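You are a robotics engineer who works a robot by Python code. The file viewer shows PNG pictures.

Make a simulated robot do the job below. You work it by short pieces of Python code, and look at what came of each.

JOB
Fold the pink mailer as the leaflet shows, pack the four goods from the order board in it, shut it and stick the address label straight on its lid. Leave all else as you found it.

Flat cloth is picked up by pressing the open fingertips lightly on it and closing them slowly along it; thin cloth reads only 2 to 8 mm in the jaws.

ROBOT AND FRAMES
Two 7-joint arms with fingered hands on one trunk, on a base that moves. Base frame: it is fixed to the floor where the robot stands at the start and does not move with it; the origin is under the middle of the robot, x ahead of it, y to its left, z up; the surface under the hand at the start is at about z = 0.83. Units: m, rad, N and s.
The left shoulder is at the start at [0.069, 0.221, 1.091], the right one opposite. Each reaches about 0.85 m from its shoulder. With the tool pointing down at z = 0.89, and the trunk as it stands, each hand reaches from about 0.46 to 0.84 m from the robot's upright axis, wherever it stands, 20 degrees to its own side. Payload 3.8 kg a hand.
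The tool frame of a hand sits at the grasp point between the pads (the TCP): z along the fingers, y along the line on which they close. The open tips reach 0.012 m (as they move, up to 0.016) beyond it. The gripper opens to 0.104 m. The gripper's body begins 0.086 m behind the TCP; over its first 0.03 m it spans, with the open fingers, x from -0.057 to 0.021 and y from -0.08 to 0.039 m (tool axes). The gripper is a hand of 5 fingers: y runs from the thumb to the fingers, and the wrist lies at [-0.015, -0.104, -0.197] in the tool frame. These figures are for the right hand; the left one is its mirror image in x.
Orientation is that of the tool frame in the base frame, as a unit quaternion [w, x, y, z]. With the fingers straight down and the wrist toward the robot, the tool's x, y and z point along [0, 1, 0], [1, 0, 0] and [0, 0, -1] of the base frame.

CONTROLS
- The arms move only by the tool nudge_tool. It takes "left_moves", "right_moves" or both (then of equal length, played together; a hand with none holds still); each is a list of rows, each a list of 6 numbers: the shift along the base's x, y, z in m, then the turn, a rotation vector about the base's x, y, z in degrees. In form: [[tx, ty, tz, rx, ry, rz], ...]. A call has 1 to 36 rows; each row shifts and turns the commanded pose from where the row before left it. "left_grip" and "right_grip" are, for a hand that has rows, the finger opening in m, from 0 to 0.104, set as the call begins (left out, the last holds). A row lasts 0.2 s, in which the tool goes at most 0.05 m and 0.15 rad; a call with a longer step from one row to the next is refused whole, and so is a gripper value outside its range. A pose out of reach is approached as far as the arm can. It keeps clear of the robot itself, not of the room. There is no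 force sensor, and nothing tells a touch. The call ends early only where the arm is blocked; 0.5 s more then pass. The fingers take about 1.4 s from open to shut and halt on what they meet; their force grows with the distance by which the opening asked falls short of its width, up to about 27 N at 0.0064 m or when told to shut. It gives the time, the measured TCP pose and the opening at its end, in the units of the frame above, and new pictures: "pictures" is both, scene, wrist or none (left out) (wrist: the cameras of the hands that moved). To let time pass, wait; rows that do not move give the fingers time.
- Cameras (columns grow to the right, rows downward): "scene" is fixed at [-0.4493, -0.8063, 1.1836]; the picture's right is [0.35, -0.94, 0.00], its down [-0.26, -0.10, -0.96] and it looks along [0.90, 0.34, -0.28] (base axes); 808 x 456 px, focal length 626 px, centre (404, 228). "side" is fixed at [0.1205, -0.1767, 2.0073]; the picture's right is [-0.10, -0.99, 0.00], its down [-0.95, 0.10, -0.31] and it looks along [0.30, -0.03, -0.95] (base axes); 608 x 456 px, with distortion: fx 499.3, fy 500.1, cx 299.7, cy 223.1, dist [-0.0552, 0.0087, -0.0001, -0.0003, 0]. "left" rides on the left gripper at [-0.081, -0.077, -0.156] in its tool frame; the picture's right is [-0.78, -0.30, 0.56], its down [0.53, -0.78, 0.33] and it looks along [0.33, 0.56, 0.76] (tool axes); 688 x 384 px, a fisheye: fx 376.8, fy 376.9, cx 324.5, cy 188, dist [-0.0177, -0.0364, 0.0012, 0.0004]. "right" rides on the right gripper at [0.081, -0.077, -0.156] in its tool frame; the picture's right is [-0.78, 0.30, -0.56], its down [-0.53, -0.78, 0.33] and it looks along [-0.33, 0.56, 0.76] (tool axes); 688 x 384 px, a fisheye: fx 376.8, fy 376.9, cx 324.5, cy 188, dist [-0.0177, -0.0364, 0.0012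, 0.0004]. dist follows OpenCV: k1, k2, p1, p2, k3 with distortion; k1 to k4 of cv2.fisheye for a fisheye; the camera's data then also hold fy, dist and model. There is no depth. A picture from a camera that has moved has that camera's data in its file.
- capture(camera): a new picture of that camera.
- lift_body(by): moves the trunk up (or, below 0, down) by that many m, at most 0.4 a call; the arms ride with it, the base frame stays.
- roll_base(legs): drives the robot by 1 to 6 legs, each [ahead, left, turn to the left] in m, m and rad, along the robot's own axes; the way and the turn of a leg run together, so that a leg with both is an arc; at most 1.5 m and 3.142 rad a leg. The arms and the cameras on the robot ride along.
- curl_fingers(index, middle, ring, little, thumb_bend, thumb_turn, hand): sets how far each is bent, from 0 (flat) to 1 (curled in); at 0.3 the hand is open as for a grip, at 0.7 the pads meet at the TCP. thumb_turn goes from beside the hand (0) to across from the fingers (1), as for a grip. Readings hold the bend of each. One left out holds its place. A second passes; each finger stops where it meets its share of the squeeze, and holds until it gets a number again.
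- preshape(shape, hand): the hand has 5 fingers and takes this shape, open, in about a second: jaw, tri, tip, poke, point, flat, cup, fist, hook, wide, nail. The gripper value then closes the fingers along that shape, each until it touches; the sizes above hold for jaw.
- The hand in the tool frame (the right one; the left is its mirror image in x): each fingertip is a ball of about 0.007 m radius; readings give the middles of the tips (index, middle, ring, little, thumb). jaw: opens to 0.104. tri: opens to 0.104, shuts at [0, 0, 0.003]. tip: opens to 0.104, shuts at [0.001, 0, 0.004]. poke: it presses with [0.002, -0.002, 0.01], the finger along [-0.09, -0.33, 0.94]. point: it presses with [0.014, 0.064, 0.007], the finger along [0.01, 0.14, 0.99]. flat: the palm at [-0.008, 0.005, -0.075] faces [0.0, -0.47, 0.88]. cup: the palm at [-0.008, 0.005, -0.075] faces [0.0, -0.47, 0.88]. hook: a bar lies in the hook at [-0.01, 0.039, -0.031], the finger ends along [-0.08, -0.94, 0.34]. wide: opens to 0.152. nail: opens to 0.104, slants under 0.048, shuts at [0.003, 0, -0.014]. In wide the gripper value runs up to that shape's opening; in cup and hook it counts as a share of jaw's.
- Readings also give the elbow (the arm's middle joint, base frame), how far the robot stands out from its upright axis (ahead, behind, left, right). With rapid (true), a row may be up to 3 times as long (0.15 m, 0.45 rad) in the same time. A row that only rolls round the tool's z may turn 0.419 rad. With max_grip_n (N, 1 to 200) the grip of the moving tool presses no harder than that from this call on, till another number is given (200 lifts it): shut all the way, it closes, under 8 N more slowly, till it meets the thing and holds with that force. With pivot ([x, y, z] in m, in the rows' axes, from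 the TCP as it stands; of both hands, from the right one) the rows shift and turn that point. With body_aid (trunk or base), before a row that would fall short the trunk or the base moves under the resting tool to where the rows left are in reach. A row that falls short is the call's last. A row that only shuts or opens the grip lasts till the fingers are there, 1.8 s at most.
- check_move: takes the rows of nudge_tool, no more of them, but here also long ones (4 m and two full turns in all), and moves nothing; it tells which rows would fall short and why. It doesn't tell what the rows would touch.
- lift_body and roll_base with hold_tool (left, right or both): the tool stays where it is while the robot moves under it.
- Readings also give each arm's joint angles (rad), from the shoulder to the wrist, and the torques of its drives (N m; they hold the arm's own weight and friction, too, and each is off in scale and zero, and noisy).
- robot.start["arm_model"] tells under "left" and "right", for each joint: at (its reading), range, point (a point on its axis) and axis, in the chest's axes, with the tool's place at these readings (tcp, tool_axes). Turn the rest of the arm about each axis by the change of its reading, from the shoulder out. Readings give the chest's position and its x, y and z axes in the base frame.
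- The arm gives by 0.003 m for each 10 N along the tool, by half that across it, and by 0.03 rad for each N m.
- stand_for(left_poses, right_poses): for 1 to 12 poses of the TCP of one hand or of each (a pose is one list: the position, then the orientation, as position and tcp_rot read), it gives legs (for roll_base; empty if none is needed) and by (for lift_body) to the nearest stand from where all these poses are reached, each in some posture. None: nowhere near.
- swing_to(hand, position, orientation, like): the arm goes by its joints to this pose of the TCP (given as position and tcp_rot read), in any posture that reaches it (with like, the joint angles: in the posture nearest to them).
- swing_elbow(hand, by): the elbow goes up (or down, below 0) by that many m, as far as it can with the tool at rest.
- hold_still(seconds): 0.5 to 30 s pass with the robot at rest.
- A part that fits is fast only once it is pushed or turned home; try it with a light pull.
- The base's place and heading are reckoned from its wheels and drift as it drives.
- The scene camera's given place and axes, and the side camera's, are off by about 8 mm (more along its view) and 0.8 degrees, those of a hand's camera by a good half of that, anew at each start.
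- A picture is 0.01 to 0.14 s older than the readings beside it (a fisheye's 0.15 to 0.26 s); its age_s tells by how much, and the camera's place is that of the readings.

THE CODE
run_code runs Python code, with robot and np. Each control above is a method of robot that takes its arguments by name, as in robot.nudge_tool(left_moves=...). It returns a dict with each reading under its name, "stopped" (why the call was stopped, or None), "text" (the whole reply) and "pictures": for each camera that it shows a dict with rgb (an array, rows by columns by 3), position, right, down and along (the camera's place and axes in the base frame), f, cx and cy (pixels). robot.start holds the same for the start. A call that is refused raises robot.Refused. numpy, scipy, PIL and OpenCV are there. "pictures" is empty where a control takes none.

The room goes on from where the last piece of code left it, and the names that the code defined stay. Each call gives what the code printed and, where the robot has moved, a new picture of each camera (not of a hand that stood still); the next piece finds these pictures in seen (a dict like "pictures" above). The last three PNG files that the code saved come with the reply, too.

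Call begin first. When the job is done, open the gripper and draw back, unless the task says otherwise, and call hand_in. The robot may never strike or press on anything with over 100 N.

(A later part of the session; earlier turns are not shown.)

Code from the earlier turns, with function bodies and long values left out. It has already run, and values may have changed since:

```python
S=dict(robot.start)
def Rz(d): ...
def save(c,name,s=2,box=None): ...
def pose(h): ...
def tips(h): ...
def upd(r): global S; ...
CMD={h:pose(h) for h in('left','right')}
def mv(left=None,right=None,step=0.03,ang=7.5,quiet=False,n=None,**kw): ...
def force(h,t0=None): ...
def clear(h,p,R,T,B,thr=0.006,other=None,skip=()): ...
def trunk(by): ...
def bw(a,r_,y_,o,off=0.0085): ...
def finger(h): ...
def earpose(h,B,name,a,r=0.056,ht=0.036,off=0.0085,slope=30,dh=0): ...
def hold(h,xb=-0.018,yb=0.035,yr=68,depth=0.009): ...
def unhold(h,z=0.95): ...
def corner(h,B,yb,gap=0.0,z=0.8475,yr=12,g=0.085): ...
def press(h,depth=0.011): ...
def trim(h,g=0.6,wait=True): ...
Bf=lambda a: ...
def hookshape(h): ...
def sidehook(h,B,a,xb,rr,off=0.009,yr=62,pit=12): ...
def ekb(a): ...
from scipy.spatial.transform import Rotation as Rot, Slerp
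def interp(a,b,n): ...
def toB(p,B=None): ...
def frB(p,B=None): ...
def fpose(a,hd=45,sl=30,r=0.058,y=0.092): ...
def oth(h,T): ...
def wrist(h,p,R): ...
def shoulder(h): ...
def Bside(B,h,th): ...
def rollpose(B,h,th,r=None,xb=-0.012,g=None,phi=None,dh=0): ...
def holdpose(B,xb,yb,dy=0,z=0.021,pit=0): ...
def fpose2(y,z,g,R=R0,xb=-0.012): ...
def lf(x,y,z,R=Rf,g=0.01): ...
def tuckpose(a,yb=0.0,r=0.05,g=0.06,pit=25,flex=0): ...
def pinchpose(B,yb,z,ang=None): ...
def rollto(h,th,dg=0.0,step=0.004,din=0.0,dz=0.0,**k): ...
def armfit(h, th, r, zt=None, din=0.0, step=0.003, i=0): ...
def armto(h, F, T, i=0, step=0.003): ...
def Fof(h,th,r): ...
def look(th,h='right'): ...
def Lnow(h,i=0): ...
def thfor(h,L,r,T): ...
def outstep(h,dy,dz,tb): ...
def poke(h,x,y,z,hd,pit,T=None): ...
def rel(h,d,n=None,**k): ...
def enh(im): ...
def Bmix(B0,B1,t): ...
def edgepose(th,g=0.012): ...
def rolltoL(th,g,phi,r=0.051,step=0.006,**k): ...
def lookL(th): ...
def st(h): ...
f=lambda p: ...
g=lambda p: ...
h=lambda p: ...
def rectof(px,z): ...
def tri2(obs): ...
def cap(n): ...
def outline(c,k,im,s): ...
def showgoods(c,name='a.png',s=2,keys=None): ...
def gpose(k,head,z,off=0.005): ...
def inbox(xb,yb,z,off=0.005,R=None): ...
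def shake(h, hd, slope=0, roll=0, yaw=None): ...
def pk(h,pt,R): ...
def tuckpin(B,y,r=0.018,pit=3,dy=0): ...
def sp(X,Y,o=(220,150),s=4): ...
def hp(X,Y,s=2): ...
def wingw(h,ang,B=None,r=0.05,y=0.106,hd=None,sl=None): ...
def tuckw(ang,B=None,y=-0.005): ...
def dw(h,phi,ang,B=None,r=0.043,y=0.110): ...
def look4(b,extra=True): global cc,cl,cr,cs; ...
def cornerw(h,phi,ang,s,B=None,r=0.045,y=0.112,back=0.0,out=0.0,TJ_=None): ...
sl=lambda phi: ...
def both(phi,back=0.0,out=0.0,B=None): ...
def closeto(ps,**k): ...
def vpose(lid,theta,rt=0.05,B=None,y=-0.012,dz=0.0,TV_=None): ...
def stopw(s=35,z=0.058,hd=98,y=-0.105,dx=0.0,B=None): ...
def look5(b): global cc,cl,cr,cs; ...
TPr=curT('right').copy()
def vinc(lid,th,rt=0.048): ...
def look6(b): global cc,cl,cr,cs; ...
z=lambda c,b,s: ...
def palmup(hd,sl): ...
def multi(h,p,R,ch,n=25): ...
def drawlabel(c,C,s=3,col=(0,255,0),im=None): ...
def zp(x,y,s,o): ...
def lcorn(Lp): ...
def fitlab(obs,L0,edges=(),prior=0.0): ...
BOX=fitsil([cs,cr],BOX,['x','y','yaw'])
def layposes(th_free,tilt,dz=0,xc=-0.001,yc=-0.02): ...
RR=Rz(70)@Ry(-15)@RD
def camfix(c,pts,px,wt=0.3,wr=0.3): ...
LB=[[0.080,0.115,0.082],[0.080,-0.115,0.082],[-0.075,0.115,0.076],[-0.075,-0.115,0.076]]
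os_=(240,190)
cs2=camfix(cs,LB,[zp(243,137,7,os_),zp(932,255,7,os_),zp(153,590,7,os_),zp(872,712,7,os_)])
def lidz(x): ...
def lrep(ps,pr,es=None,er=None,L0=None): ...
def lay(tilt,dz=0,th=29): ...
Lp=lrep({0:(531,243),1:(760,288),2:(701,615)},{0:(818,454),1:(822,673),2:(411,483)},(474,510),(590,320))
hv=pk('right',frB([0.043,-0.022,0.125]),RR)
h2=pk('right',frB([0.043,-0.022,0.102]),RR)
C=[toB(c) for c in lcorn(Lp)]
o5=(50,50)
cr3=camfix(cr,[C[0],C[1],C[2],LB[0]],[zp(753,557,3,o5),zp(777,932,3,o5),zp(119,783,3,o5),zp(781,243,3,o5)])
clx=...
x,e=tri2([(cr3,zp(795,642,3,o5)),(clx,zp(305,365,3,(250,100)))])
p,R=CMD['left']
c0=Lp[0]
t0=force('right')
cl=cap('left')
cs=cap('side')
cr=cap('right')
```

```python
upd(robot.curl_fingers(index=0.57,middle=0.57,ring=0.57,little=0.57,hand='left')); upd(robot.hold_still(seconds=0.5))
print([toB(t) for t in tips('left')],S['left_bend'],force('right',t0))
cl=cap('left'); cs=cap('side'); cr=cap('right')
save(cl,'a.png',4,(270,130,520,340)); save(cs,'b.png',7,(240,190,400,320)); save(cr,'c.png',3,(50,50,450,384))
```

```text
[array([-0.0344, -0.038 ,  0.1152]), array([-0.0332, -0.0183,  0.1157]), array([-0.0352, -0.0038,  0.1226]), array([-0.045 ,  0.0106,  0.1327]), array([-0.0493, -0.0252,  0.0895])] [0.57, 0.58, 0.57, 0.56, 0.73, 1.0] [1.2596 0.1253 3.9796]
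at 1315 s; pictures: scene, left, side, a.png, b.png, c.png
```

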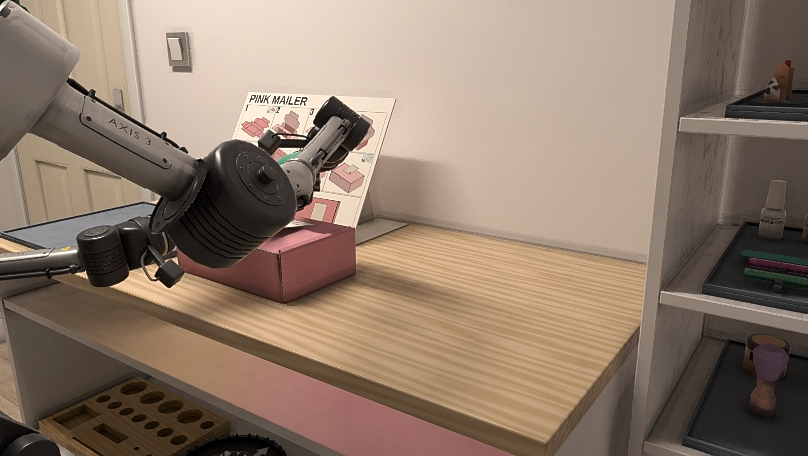

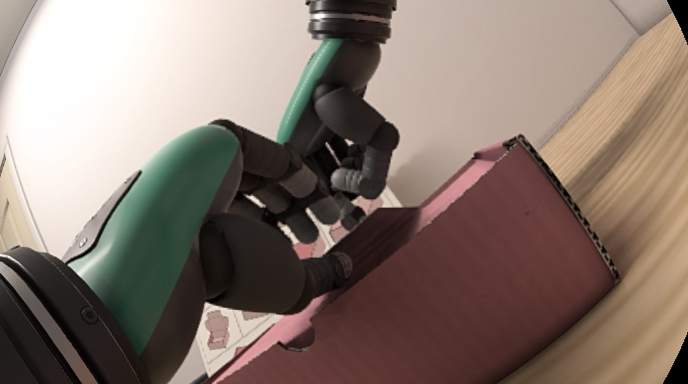

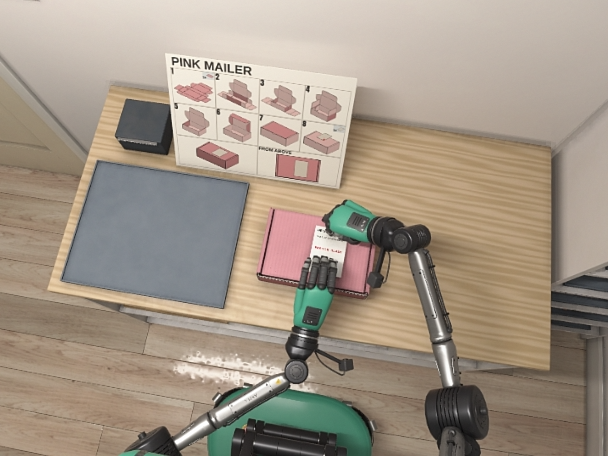

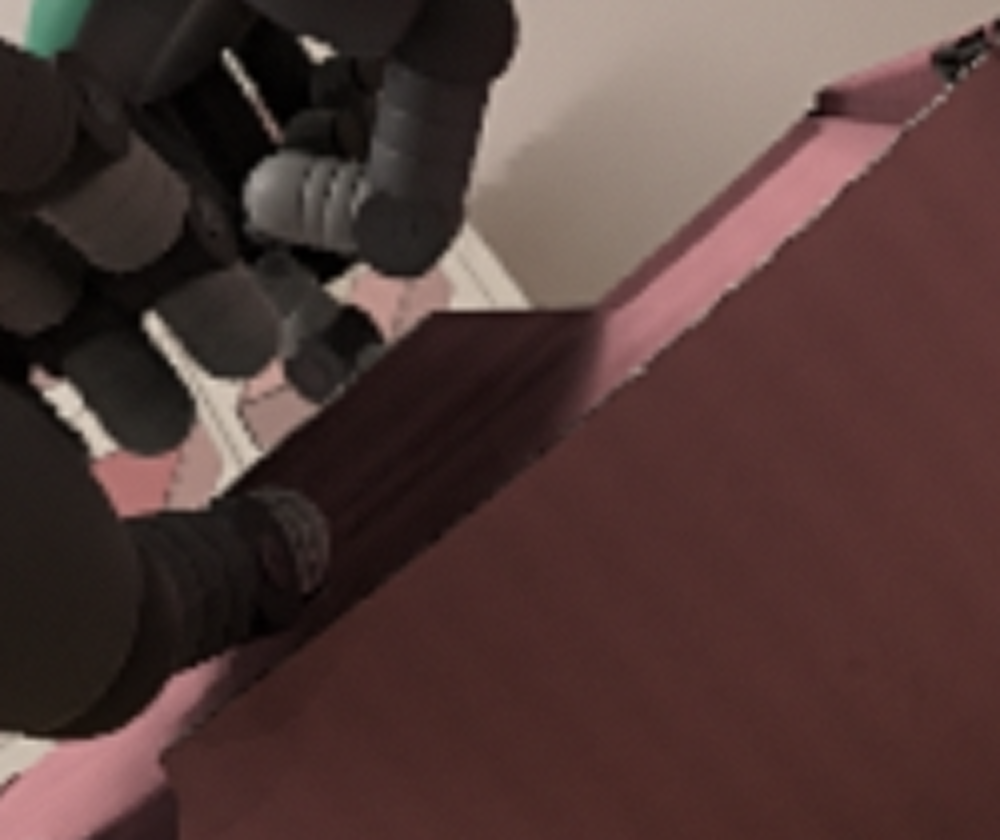

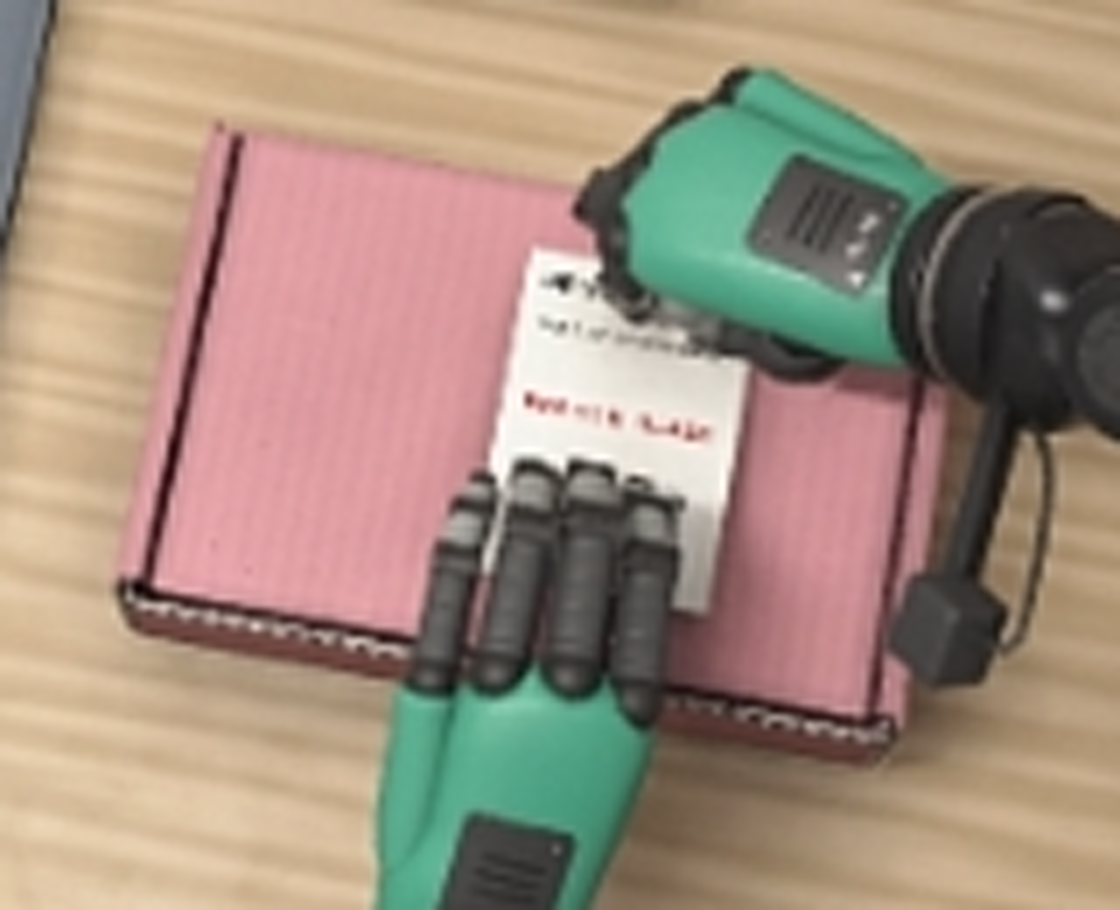

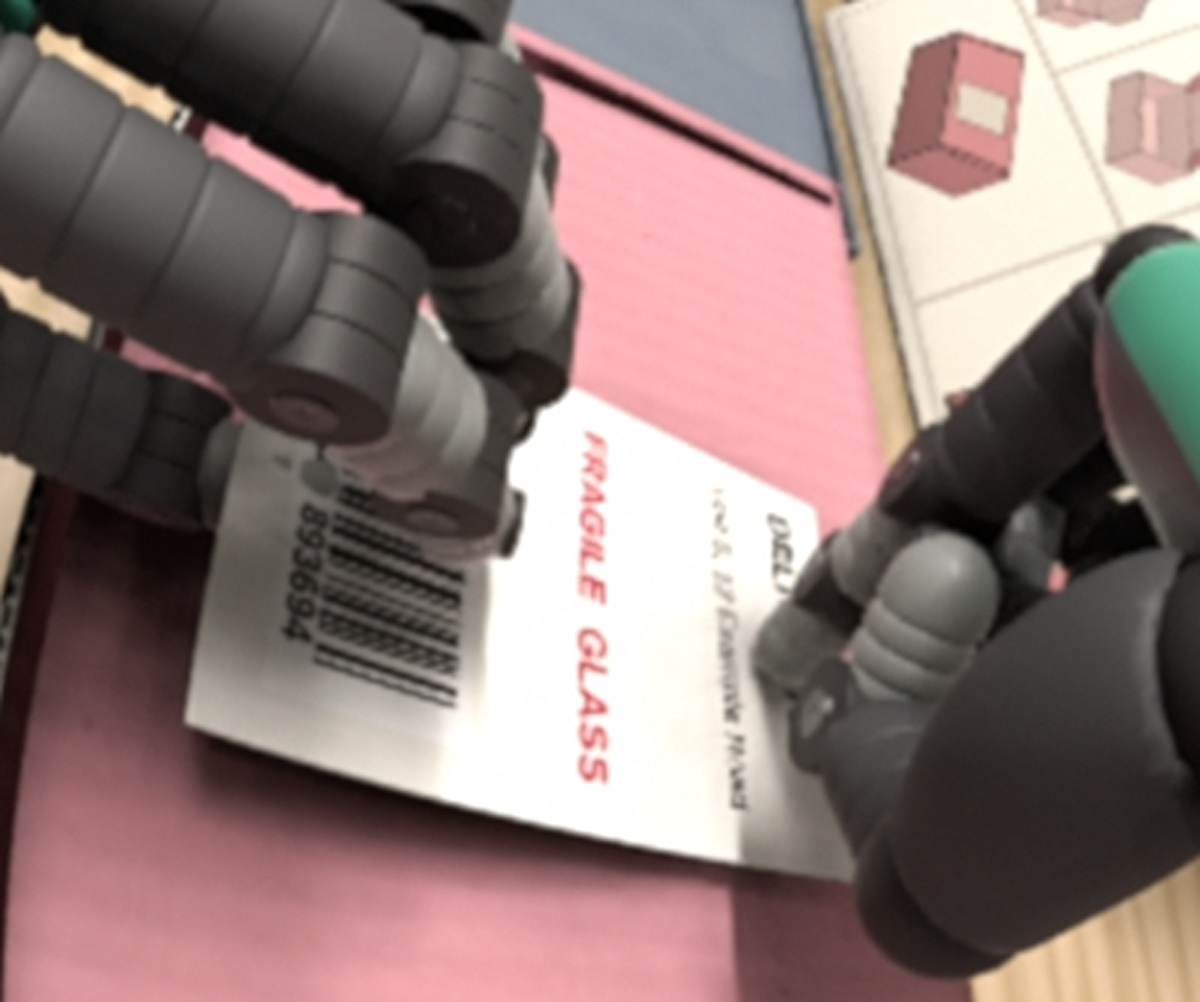

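```python
exb=Rz(BOX['yaw'])@np.array([1.0,0,0]); ez=np.array([0,0,1.0])
pl,Rl=CMD['left']; pr_,Rr_=CMD['right']; tl0=force('left')
mv(left=[(pl-0.008*exb+0.003*ez,Rl),(pl-0.024*exb+0.004*ez,Rl)],right=[(pr_,Rr_),(pr_-0.0012*ez,Rr_)],step=0.002); upd(robot.hold_still(seconds=0.5))
print([toB(t) for t in tips('left')],force('left',tl0),force('right',t0),toB(tips('right')[0]))
cl=cap('left'); cs=cap('side'); cr=cap('right')
save(cl,'a.png',4,(270,130,520,340)); save(cs,'b.png',7,(240,190,400,320)); save(cr,'c.png',3,(50,50,450,384))
```

```text
left [ 0.3857 -0.1582  0.9309] err mm [ 0.5 -1.7  2.1] ang 0.27 gap 0.0167
right [ 0.4945 -0.1673  0.9213] err mm [-0.3 -0.2  2.8] ang 0.1 gap 0.0001
[array([-0.056 , -0.0361,  0.1195]), array([-0.0549, -0.0163,  0.12  ]), array([-0.0569, -0.0019,  0.1269]), array([-0.0657,  0.0112,  0.1383]), array([-0.071 , -0.0233,  0.0938])] [-0.9561 -0.2305  1.4846] [-0.9745  0.5403  4.511 ] [ 0.0342 -0.0349  0.0892]
at 1319 s; pictures: scene, left, side, a.png, b.png, c.png
```

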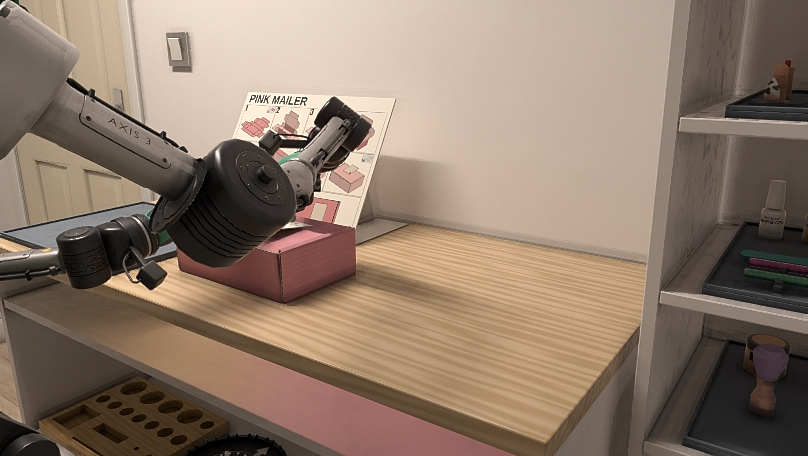

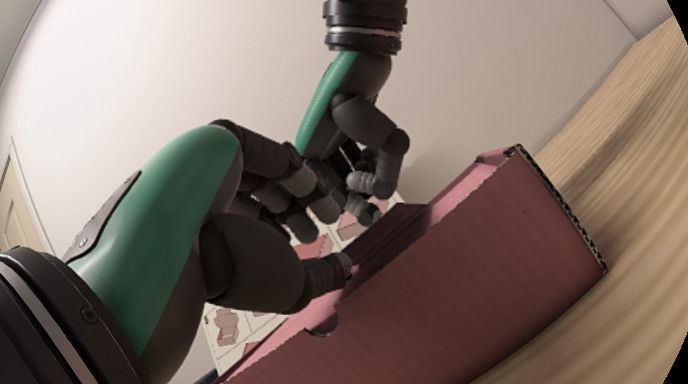

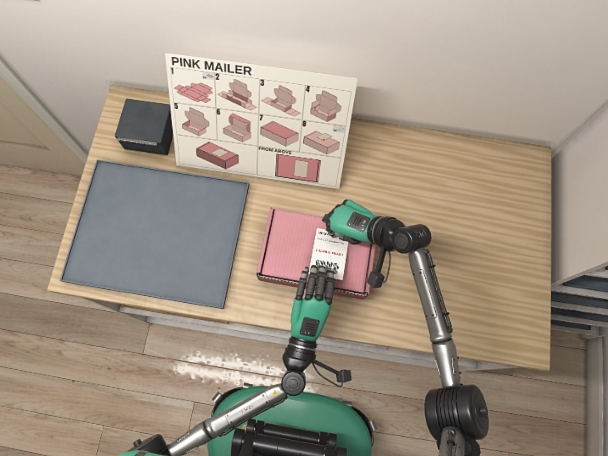

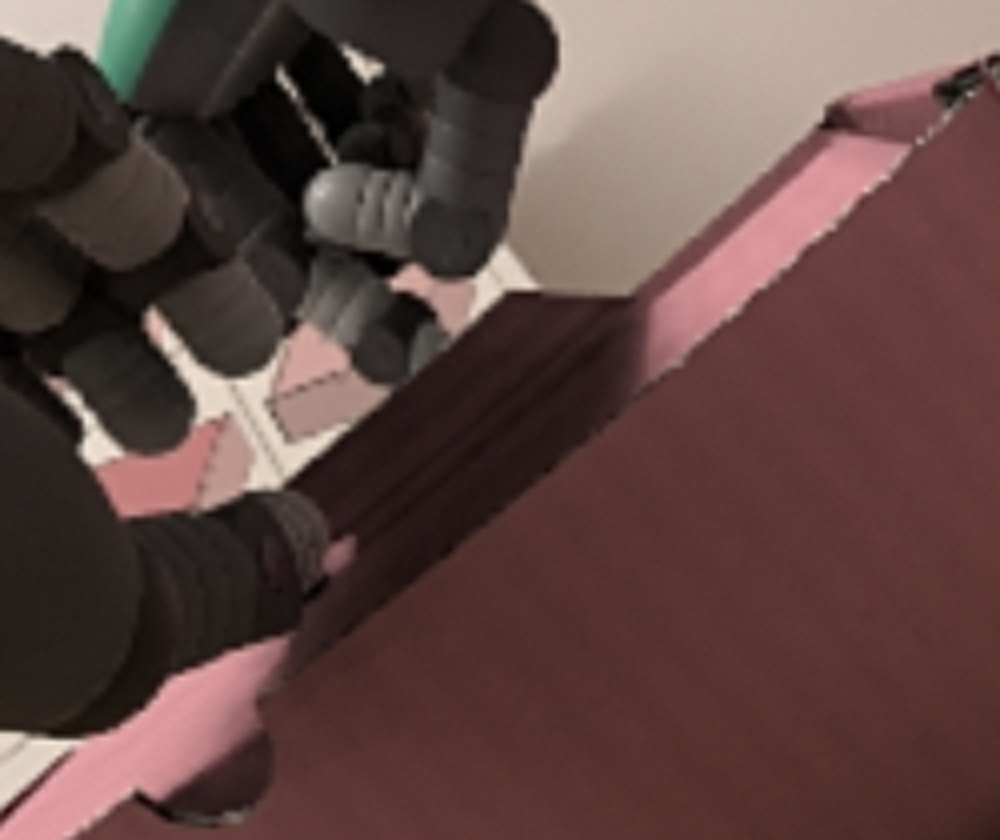

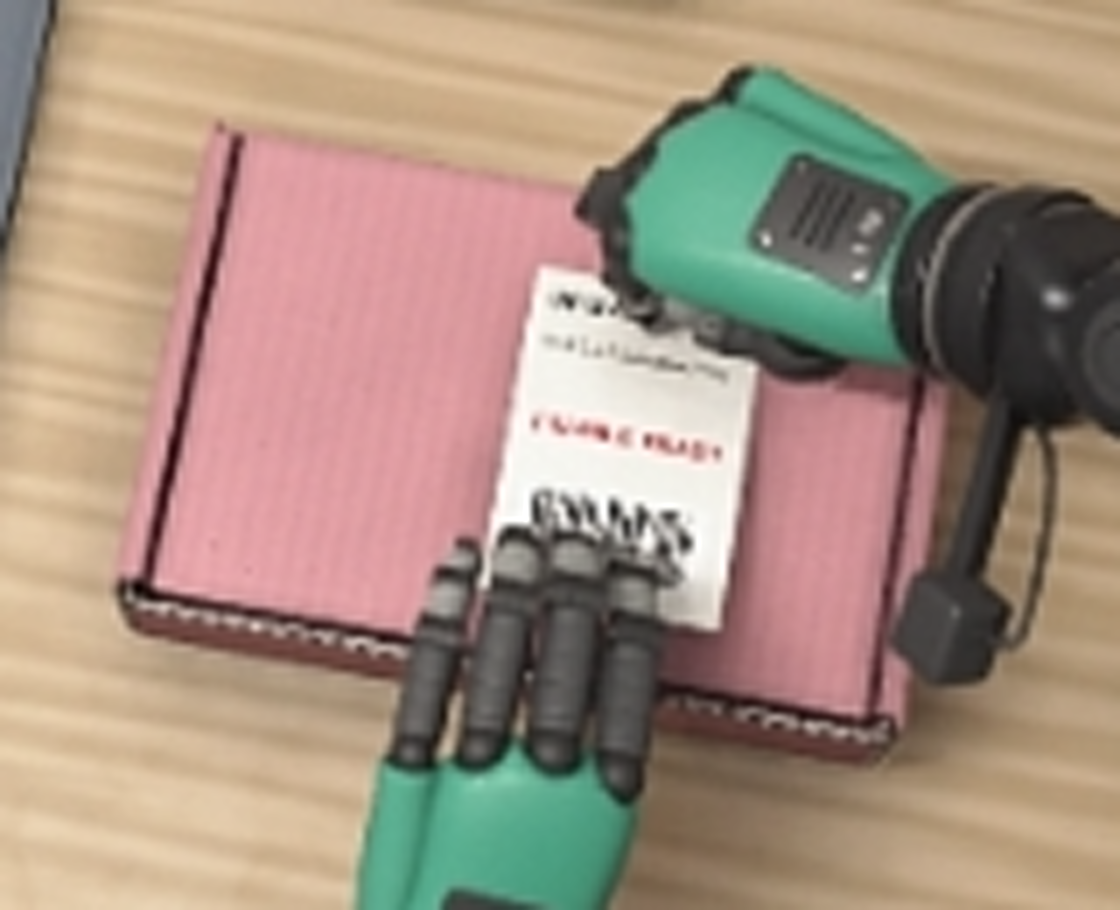

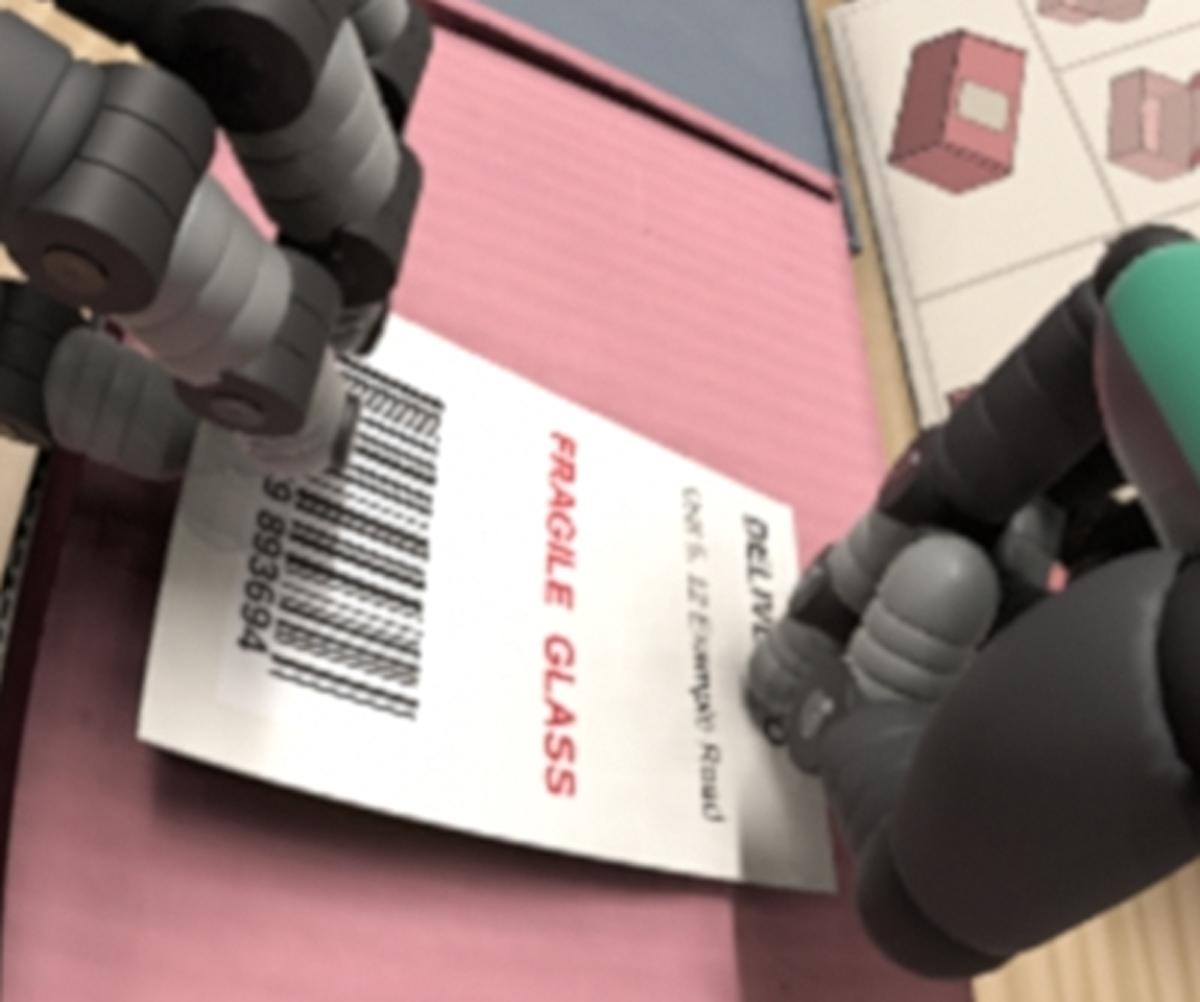

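```python
def appfix(c,x):
    x=np.array(x,float); d=dict(c); Rr=Rot.from_rotvec(np.radians(x[3:])*0.2).as_matrix()
    d['position']=np.array(c['position'])+x[:3]*0.001
    for k in('right','down','along'): d[k]=Rr@np.array(c[k])
    return d
XR=[2.6,7.2,-1.6,-1.2,-3.5,-4.3]
def lrep2(cr,ps,pr,eds=(),L0=None,o=(50,50)):
    c3=appfix(cr,XR)
    ob=[(cs2,i,zp(*a,7,os_),1.5) for i,a in ps.items()]+[(c3,i,zp(*a,3,o),0.3) for i,a in pr.items()]
    ed=[((cs2,i,j,zp(*a,7,os_),1.5) if w=='s' else (c3,i,j,zp(*a,3,o),0.3)) for w,i,j,a in eds]
    L=fitlab(ob,L0 or Lp,ed); print(np.array([toB(c) for c in lcorn(L)]),'centre',toB(L[0]), Rot.from_matrix(Rz(-BOX['yaw'])@L[1]).as_euler('ZYX',degrees=True)); return L
Lp=lrep2(cr,{0:(540,266),2:(720,631)},{0:(790,505),1:(836,892),2:(138,738)},[('s',0,3,(490,525)),('s',1,2,(758,365)),('r',0,3,(395,314))])
print(S['right_fingertips'][0],S['right_bend'])
```

```text
res [-0.3 -0.2 -0.1  0.2 -0.   0.4 -0.  -0.2  0.  -0.1  0.4  0.1 -0.1]
centre [ 0.4513 -0.1618  0.9194] ypr [-1.9  9.3  0.3]
[[ 0.0532  0.012   0.0802]
 [ 0.0532 -0.064   0.0798]
 [-0.0612 -0.0642  0.0985]
 [-0.0613  0.0118  0.0989]] centre [-0.004  -0.0261  0.0894] [0.1036 9.3155 0.2965]
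[0.0036, -0.006, 0.0003] [0.73, 0.93, 0.95, 0.96, 1.0, 1.0]
at 1319 s; pictures: none, as the robot has not moved
```

```python
eyb=Rz(BOX['yaw'])@np.array([0,1.0,0])
pl,Rl=CMD['left']; pr_,Rr_=CMD['right']
mv(left=[(pl+0.003*exb+0.004*eyb,Rl)],right=[(pr_+0.002*exb+0.005*eyb+0.0004*ez,Rr_)],n=6); upd(robot.hold_still(seconds=0.5))
print(toB(tips('left')[4]),force('right',t0),toB(tips('right')[0]),S['right_fingertips'][0])
cl=cap('left'); cs=cap('side'); cr=cap('right')
save(cl,'a.png',4,(270,130,520,340)); save(cs,'b.png',7,(240,190,400,320)); save(cr,'c.png',3,(50,50,450,384))
```

```text
left [ 0.388  -0.1539  0.9296] err mm [-0.3 -1.3  0.8] ang 0.15 gap 0.0165
right [ 0.4966 -0.1616  0.9214] err mm [-0.4  0.5  2.5] ang 0.17 gap 0.0001
[-0.0677 -0.0198  0.0932] [-0.6392 -0.8737  3.6812] [ 0.0367 -0.0258  0.0897] [0.0037, -0.0035, 0.0008]
at 1322 s; pictures: scene, right, left, side, a.png, b.png, c.png
```

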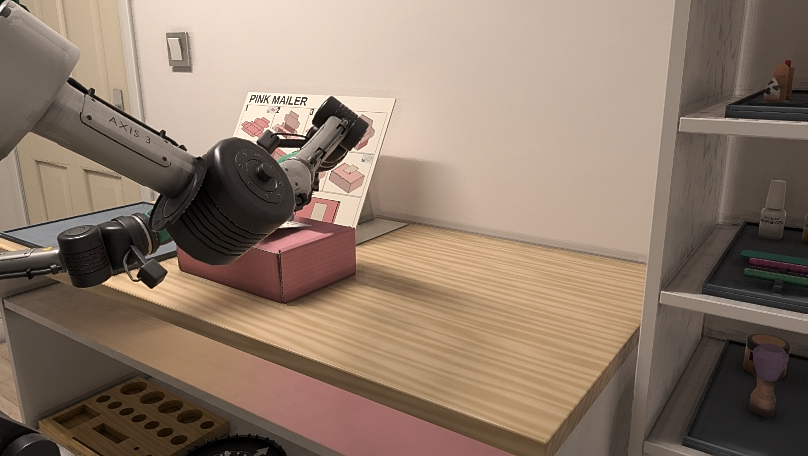

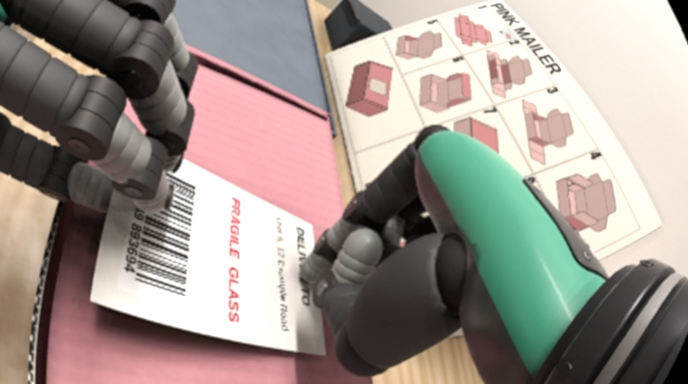

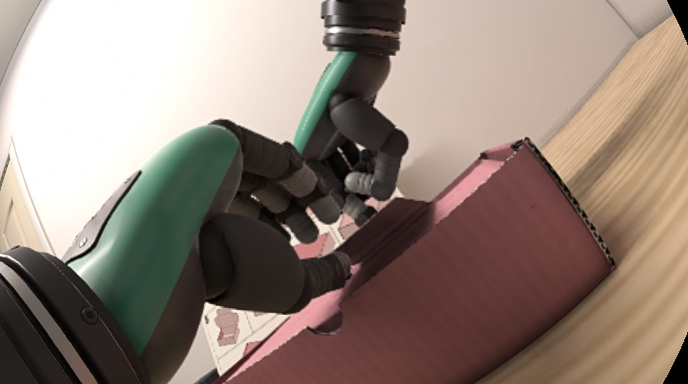

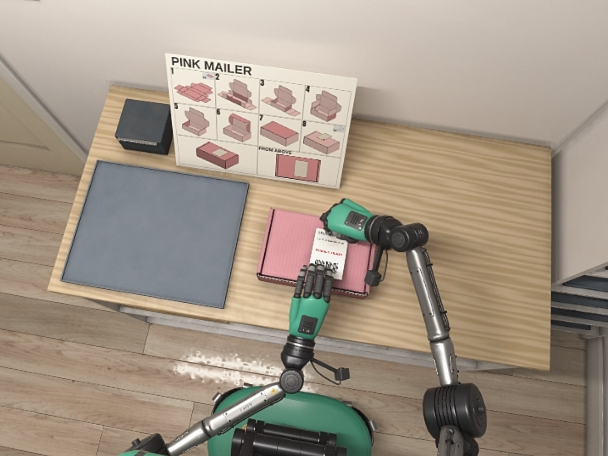

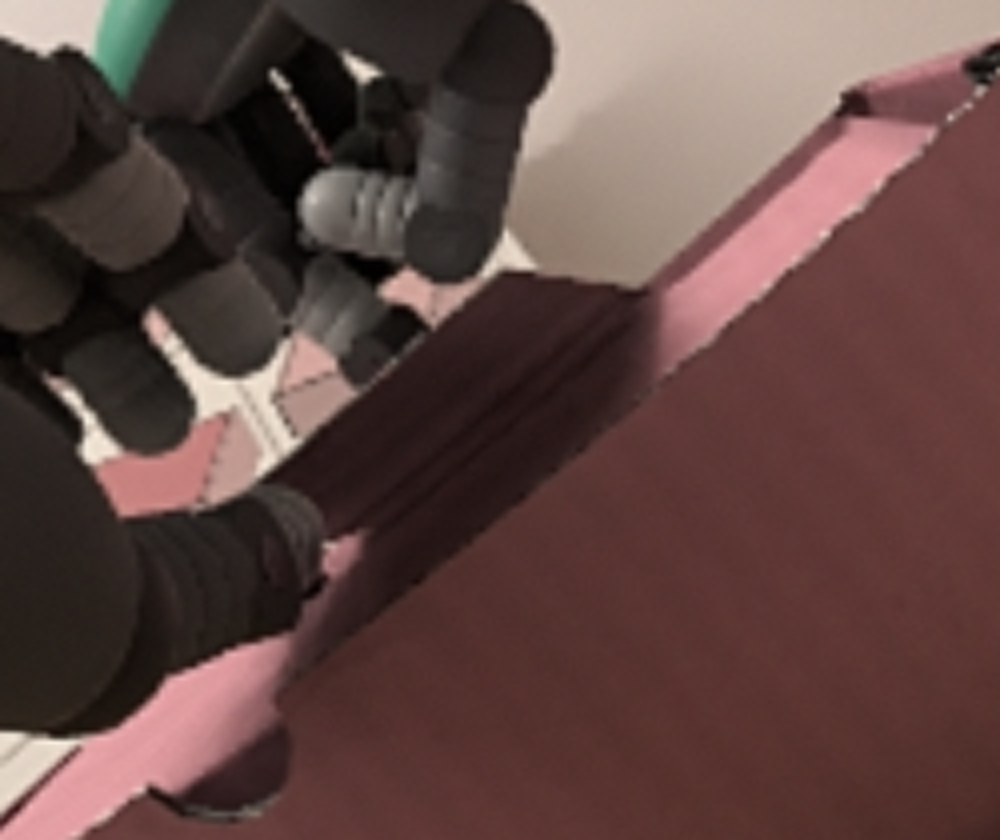

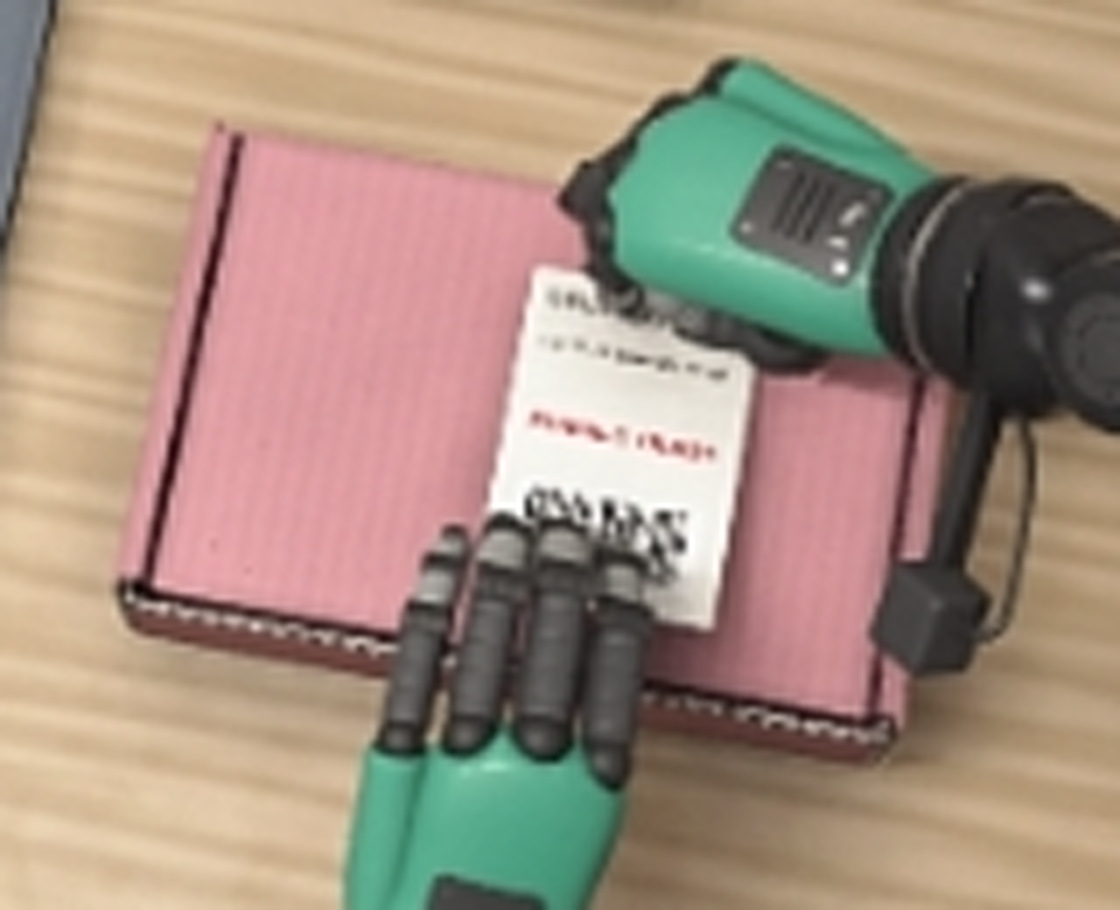

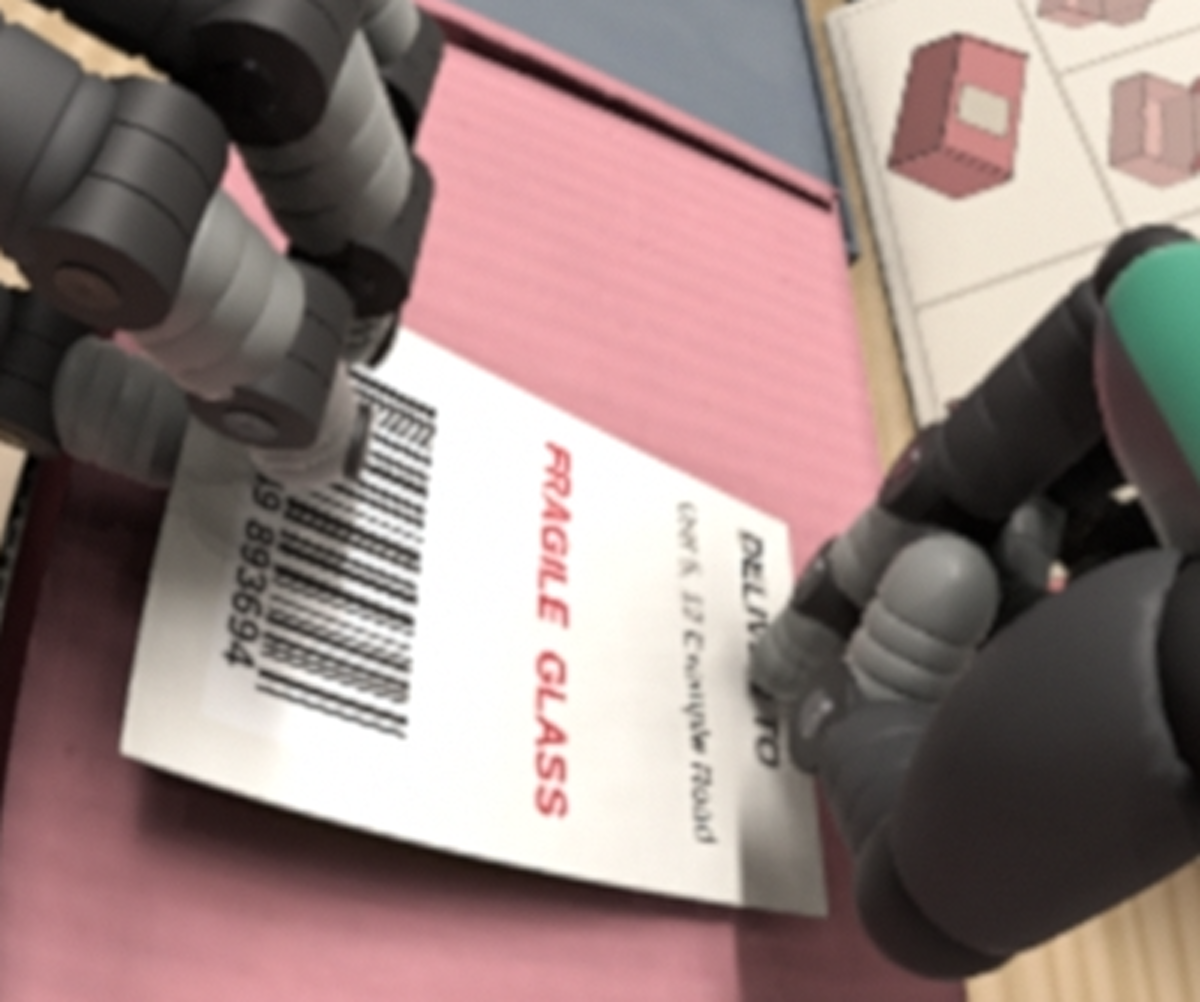

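```python
Lp=lrep2(cr,{0:(535,265),2:(712,632)},{0:(786,523),1:(826,916),2:(119,750)},[('s',0,3,(487,510)),('s',1,2,(756,365)),('r',0,3,(402,326))])
```

```text
res [ 0.2  0.3 -0.1  0.3  0.2  0.3  0.1 -0.2  0.2  0.1  0.1 -0.2 -0.2]
centre [ 0.4501 -0.1601  0.9215] ypr [-2.8 10.7  0.5]
[[ 0.0523  0.0129  0.0811]
 [ 0.0511 -0.0631  0.0804]
 [-0.0629 -0.0616  0.1019]
 [-0.0617  0.0144  0.1026]] centre [-0.0053 -0.0244  0.0915] [-0.7684 10.6927  0.5473]
at 1322 s; pictures: none, as the robot has not moved
```

```python
pl,Rl=CMD['left']
mv(left=[(pl+0.008*exb-0.001*eyb,Rl),(pl+0.015*exb-0.002*eyb-0.002*ez,Rl)],step=0.002); upd(robot.hold_still(seconds=0.5))
print(toB(tips('left')[4]),force('right',t0),toB(tips('right')[0]),S['right_fingertips'][0])
cl=cap('left'); cs=cap('side'); cr=cap('right')
save(cl,'a.png',4,(270,130,520,340)); save(cs,'b.png',7,(240,190,400,320)); save(cr,'c.png',3,(50,50,450,384))
```

```text
left [ 0.4025 -0.1559  0.9293] err mm [-0.7 -0.7  2.5] ang 0.15 gap 0.0163
[-0.053  -0.0211  0.093 ] [-0.4427 -0.8721  3.3013] [ 0.0371 -0.026   0.0904] [0.0033, -0.0033, -0.0003]
at 1325 s; pictures: scene, left, side, a.png, b.png, c.png
```

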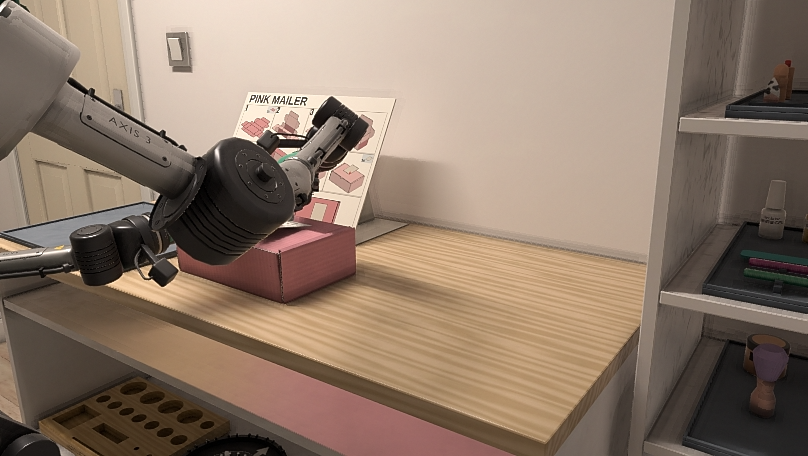

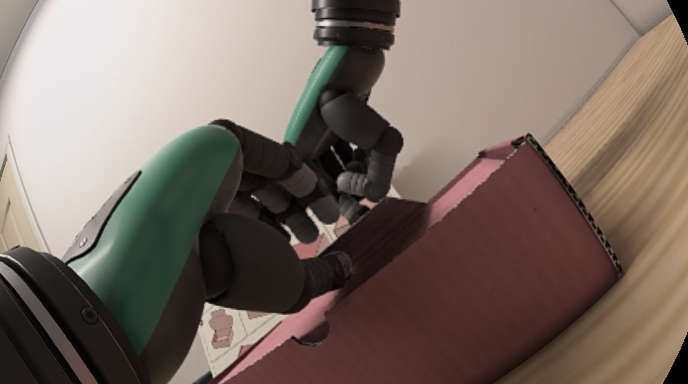

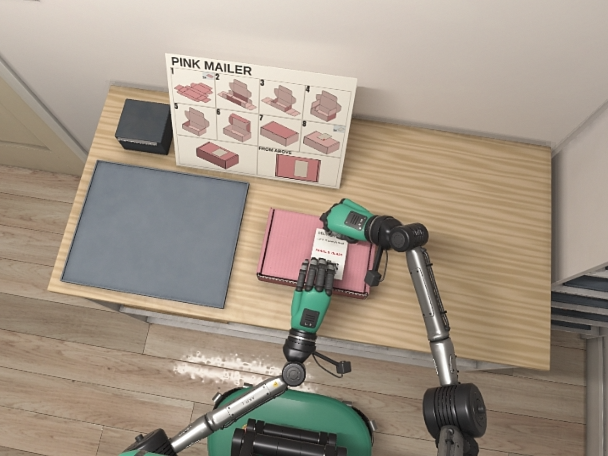

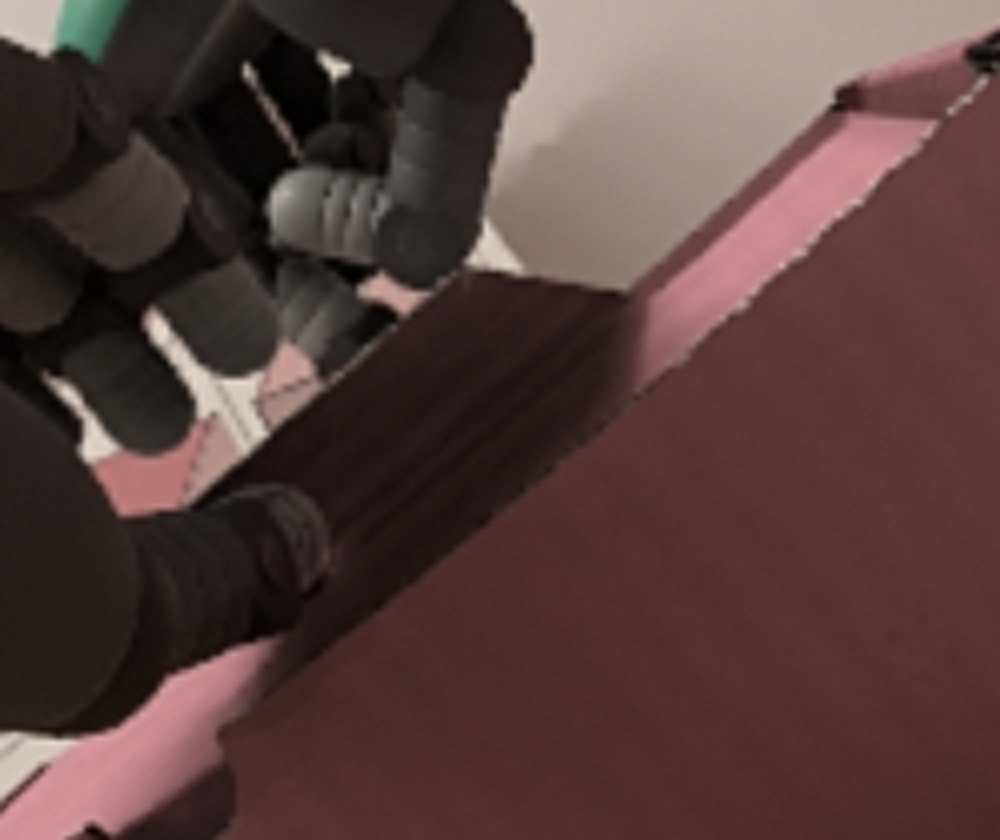

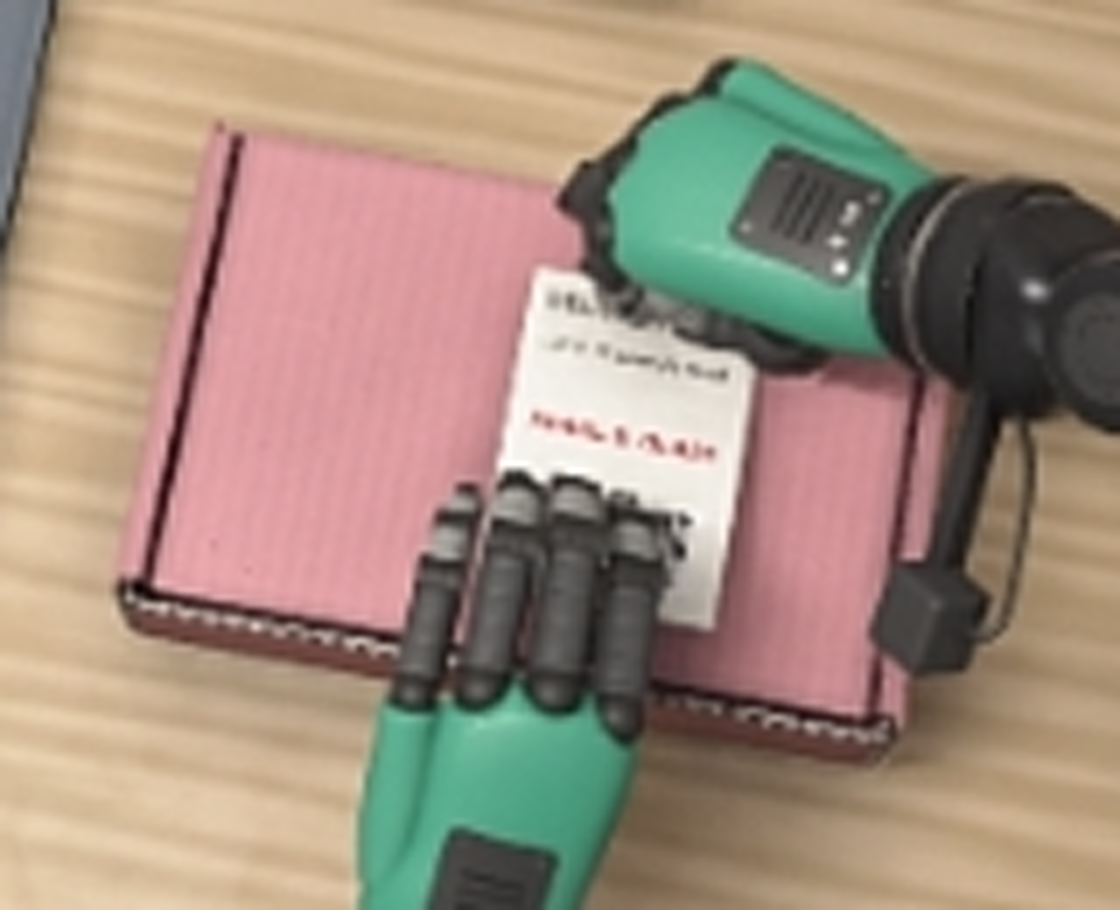

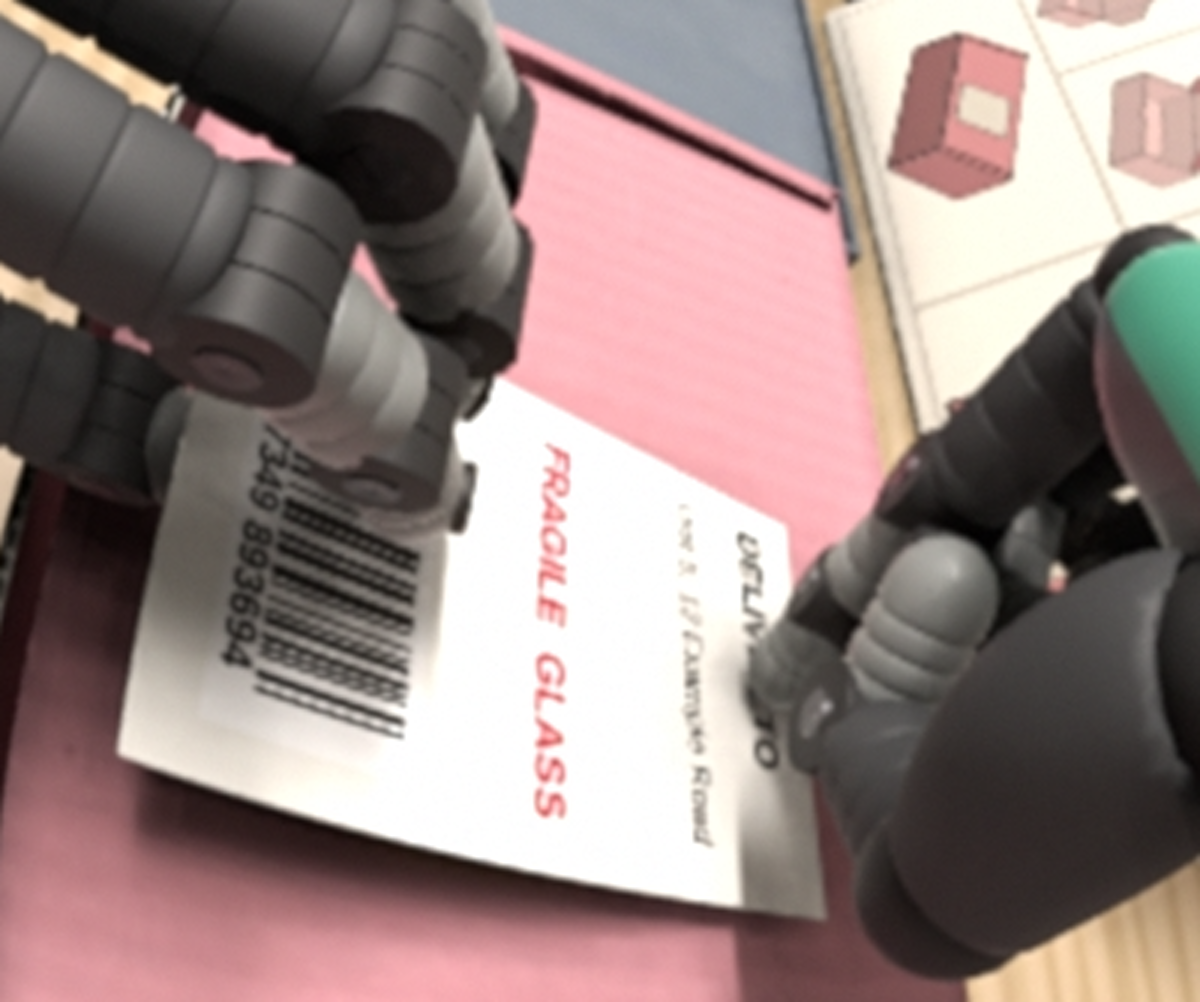

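```python
upd(robot.curl_fingers(index=0.72,middle=0.72,hand='left')); upd(robot.hold_still(seconds=0.5))
print([toB(t) for t in tips('left')],S['left_bend'])
rel('right',[0,0,0.010],n=4); upd(robot.hold_still(seconds=0.5)); print(toB(tips('right')[0]),S['right_fingertips'][0])
cl=cap('left'); cs=cap('side'); cr=cap('right')
save(cl,'a.png',4,(270,130,520,340)); save(cs,'b.png',7,(240,190,400,320)); save(cr,'c.png',3,(50,50,450,384))
```

```text
[array([-0.0506, -0.0279,  0.0988]), array([-0.0545, -0.0113,  0.102 ]), array([-0.0397,  0.0015,  0.1251]), array([-0.0486,  0.0146,  0.1365]), array([-0.054 , -0.0205,  0.088 ])] [0.72, 0.73, 0.56, 0.56, 0.7, 1.0]
[ 0.0387 -0.0237  0.0981] [0.0029, 0.0, 0.0019]
at 1328 s; pictures: scene, right, left, side, a.png, b.png, c.png
```

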